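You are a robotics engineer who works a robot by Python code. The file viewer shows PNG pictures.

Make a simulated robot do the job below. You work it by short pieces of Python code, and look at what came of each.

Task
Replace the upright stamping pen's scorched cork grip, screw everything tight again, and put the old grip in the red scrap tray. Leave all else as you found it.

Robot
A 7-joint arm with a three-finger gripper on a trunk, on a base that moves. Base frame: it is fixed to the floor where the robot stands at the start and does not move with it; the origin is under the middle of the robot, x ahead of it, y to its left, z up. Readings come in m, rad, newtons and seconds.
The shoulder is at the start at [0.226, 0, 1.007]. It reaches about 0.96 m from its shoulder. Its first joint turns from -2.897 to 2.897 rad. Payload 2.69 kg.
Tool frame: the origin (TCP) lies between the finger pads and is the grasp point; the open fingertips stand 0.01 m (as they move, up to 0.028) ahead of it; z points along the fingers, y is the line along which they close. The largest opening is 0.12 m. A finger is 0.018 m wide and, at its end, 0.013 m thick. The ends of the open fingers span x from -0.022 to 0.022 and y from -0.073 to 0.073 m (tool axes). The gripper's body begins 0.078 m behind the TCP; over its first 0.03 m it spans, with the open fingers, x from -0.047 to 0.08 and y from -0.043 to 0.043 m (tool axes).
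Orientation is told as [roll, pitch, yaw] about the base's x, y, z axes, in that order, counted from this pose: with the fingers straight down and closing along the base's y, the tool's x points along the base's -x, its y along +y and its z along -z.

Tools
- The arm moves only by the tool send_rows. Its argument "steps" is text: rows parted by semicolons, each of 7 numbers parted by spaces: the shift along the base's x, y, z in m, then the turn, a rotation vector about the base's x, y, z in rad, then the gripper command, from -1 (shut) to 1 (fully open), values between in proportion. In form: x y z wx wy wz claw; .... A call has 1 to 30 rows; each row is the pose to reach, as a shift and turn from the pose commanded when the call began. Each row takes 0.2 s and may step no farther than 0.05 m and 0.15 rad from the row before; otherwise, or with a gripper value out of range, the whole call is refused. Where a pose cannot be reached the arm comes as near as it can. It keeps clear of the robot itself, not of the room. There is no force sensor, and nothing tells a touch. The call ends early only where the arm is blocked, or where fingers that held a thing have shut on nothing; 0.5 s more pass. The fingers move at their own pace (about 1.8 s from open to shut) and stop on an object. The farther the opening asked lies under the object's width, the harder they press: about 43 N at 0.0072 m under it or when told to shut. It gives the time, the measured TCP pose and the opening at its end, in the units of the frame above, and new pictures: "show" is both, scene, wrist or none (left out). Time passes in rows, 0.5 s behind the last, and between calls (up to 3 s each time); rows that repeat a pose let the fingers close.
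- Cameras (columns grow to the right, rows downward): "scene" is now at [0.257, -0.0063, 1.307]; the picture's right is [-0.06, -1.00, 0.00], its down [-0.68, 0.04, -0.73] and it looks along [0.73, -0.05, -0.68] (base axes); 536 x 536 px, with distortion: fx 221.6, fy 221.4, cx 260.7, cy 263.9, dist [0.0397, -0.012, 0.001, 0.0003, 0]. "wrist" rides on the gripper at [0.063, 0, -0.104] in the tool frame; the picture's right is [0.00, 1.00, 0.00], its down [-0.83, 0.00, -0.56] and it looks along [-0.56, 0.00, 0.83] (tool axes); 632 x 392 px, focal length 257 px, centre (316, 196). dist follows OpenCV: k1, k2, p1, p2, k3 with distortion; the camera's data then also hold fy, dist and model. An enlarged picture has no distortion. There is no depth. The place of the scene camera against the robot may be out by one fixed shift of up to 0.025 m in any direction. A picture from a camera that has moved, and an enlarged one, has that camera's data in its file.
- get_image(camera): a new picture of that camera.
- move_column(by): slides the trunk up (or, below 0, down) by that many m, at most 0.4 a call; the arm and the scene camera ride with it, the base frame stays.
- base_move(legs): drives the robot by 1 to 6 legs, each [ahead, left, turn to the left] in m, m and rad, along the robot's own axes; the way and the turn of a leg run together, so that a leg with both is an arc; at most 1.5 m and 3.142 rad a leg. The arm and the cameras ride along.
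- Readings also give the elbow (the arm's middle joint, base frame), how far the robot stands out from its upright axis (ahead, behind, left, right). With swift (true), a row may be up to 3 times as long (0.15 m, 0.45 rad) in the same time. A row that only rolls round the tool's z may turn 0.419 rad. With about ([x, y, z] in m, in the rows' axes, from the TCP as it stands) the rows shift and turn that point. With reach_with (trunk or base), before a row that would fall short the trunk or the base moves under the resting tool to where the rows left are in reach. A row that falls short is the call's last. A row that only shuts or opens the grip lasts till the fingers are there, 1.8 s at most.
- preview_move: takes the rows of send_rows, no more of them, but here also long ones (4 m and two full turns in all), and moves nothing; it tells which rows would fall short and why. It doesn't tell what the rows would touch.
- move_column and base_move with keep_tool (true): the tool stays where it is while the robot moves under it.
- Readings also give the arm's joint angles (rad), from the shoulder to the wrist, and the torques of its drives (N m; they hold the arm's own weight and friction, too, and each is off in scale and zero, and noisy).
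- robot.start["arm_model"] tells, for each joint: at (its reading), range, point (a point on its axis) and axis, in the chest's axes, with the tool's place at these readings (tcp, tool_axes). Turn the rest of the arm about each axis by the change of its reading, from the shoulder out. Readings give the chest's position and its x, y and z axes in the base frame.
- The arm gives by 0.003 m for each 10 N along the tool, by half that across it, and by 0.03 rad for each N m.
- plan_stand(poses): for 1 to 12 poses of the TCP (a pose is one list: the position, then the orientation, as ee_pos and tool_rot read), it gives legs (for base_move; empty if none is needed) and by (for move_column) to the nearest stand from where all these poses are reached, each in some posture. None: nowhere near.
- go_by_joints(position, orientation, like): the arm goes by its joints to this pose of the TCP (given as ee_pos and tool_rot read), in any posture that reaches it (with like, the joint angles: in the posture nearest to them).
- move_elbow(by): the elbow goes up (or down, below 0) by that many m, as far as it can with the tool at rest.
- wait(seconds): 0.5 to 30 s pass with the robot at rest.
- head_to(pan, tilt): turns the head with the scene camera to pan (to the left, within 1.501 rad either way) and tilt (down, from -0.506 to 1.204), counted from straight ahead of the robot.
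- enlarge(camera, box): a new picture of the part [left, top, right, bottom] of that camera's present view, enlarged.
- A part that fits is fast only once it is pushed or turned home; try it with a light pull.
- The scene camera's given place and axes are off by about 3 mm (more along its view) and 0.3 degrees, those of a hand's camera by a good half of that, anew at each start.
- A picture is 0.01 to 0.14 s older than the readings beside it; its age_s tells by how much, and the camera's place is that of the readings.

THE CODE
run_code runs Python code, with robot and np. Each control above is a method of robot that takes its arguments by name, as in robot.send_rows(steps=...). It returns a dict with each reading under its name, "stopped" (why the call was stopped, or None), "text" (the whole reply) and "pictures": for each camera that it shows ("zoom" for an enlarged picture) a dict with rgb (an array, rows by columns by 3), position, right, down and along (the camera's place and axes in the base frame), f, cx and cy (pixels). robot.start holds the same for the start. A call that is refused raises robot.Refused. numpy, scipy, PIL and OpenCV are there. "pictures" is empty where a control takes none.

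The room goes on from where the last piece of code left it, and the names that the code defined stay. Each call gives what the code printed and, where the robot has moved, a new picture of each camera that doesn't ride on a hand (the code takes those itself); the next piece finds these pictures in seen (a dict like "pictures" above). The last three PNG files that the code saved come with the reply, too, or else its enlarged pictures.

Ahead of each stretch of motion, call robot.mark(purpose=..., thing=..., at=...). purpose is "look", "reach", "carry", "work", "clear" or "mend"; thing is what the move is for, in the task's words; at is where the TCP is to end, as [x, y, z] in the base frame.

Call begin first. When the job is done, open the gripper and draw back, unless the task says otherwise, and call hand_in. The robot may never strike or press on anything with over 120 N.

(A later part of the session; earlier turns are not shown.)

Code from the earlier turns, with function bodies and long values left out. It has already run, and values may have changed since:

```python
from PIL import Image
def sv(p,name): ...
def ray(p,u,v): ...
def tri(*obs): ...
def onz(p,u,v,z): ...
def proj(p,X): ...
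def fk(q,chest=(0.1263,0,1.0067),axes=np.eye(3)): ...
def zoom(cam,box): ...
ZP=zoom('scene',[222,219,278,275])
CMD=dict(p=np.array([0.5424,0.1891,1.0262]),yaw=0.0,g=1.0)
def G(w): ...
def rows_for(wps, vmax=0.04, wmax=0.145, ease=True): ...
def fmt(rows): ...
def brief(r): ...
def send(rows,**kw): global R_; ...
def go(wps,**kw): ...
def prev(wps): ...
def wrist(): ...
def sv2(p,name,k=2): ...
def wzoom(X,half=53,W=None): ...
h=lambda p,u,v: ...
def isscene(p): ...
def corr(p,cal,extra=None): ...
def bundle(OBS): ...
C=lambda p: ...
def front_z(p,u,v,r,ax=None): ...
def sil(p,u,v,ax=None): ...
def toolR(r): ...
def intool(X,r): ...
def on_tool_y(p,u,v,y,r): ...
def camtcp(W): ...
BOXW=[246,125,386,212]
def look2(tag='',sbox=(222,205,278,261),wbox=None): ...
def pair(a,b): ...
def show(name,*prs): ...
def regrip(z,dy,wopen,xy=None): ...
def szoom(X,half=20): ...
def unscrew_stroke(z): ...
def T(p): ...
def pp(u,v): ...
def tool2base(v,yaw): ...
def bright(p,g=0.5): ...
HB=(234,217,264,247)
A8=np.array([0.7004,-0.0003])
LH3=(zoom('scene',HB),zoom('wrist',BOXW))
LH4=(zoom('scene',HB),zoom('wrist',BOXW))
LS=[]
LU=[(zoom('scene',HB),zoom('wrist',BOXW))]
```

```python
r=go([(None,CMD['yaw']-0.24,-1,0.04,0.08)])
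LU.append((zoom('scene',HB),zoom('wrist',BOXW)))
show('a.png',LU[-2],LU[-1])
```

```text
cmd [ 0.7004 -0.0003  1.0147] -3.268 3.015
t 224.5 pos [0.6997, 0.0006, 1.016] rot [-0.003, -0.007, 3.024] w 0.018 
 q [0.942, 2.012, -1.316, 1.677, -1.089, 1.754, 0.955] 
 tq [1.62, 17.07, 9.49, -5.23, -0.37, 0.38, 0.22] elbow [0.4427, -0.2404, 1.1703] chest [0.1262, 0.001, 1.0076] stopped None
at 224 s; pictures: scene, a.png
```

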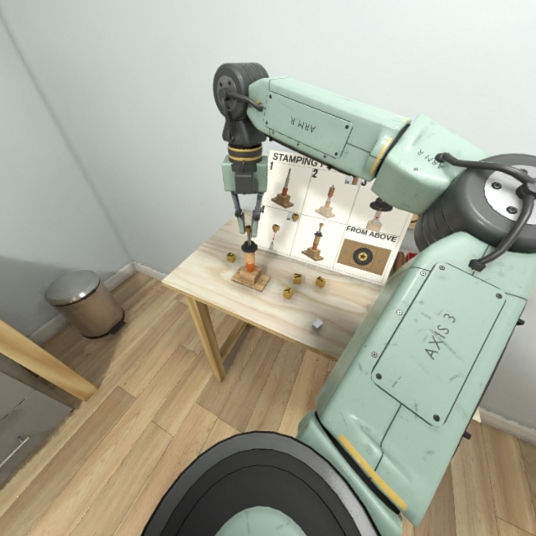

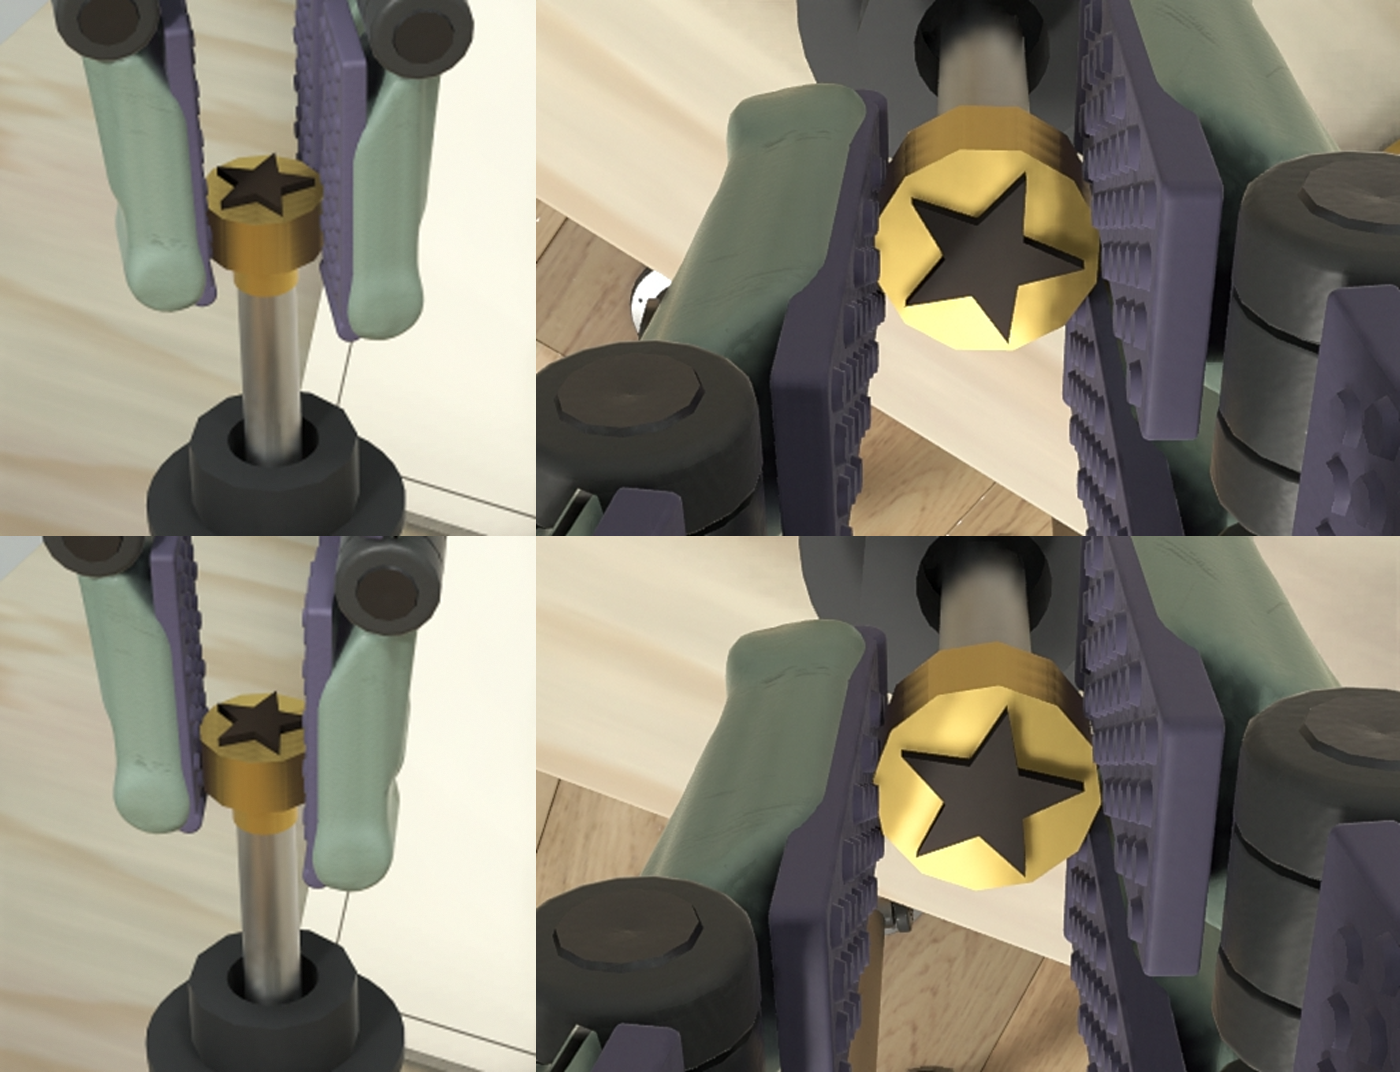

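```python
robot.mark(purpose='clear',thing='stamping pen',at=[0.64,0.11,1.085])
y=CMD['yaw'];P_=CMD['p'].copy()
rows=[(P_,y,G(0.04)),(np.array([*A8,1.028]),y,1),(np.array([*A8,1.05]),y,1),(np.array([0.692,0.015,1.072]),y,1),(np.array([0.674,0.048,1.083]),y,1),(np.array([0.655,0.083,1.085]),y,1),(np.array([0.64,0.11,1.085]),y,1)]
r=send(rows)
ZE=zoom('scene',[222,219,278,275]);Image.fromarray(np.hstack([ZP['rgb'],ZE['rgb']])).save('a.png')
ZE2=zoom('scene',[190,190,370,370]);ZE3=zoom('scene',[360,230,480,350]);Image.fromarray(np.hstack([ZE2['rgb'],ZE3['rgb']])).save('b.png')
sv2(wrist(),'c.png')
```

```text
cmd [0.64  0.11  1.085] -3.268 3.015
t 226.8 pos [0.6408, 0.1103, 1.0849] rot [0.002, 0.001, 3.014] w 0.1201 
 q [0.74, 2.072, -1.145, 1.688, -0.998, 1.883, 1.278] 
 tq [-0.87, 14.75, 8.76, -4.37, 0.05, 0.13, -0.11] elbow [0.4752, -0.1894, 1.1906] chest [0.1261, 0.0008, 1.0066] stopped None
at 227 s; pictures: scene, a.png, b.png, c.png
```

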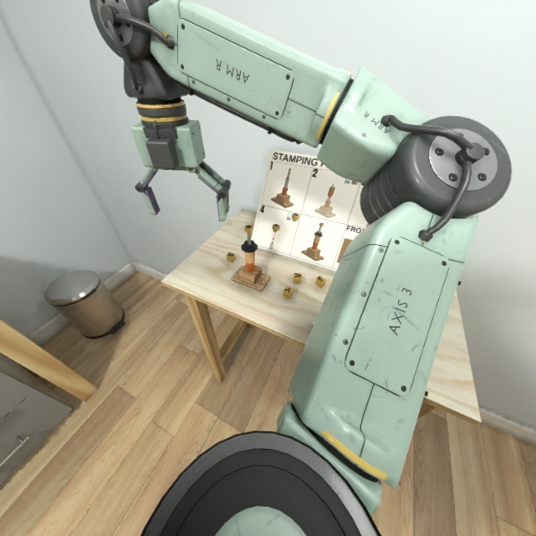

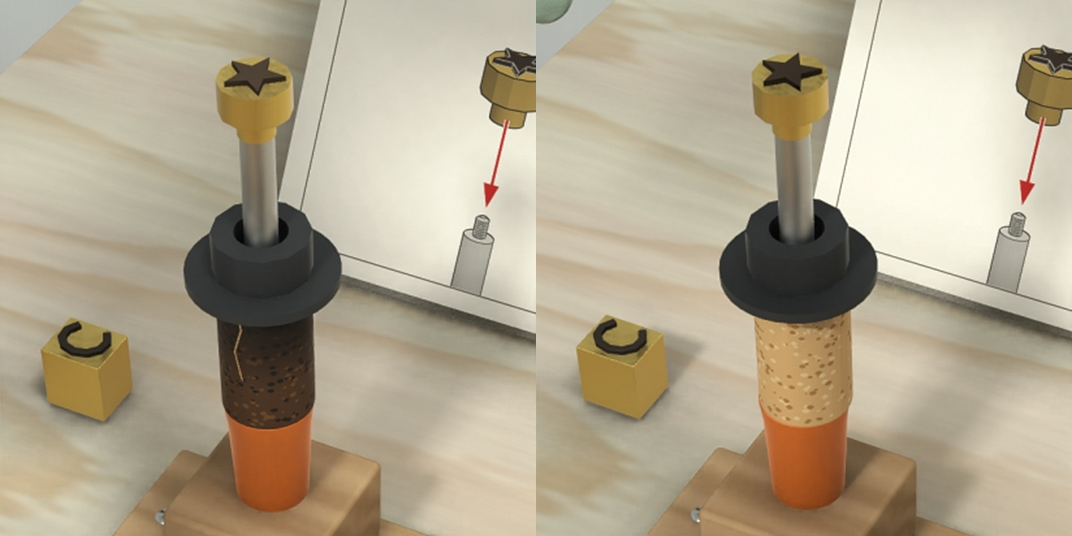

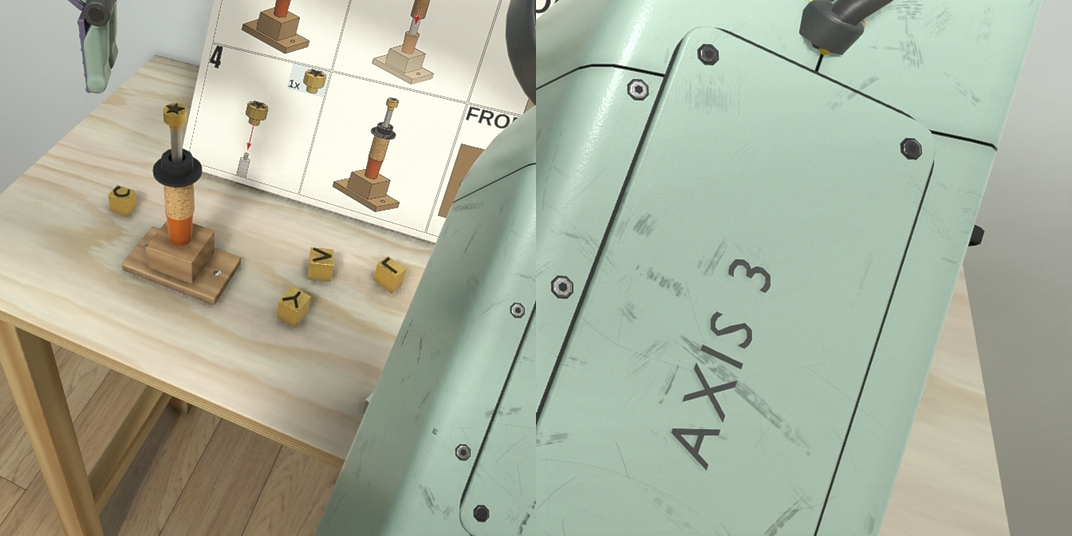

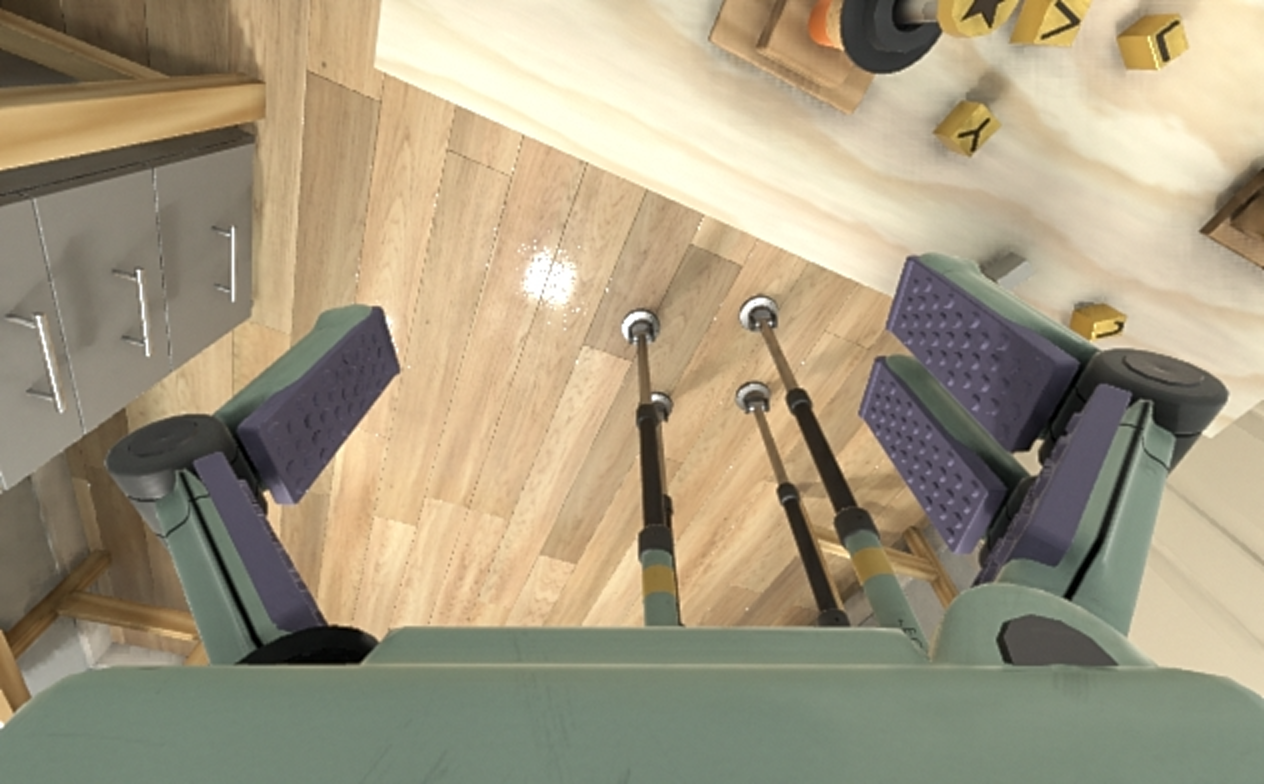

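Request:
hand_in()

```text
Handed in.
```

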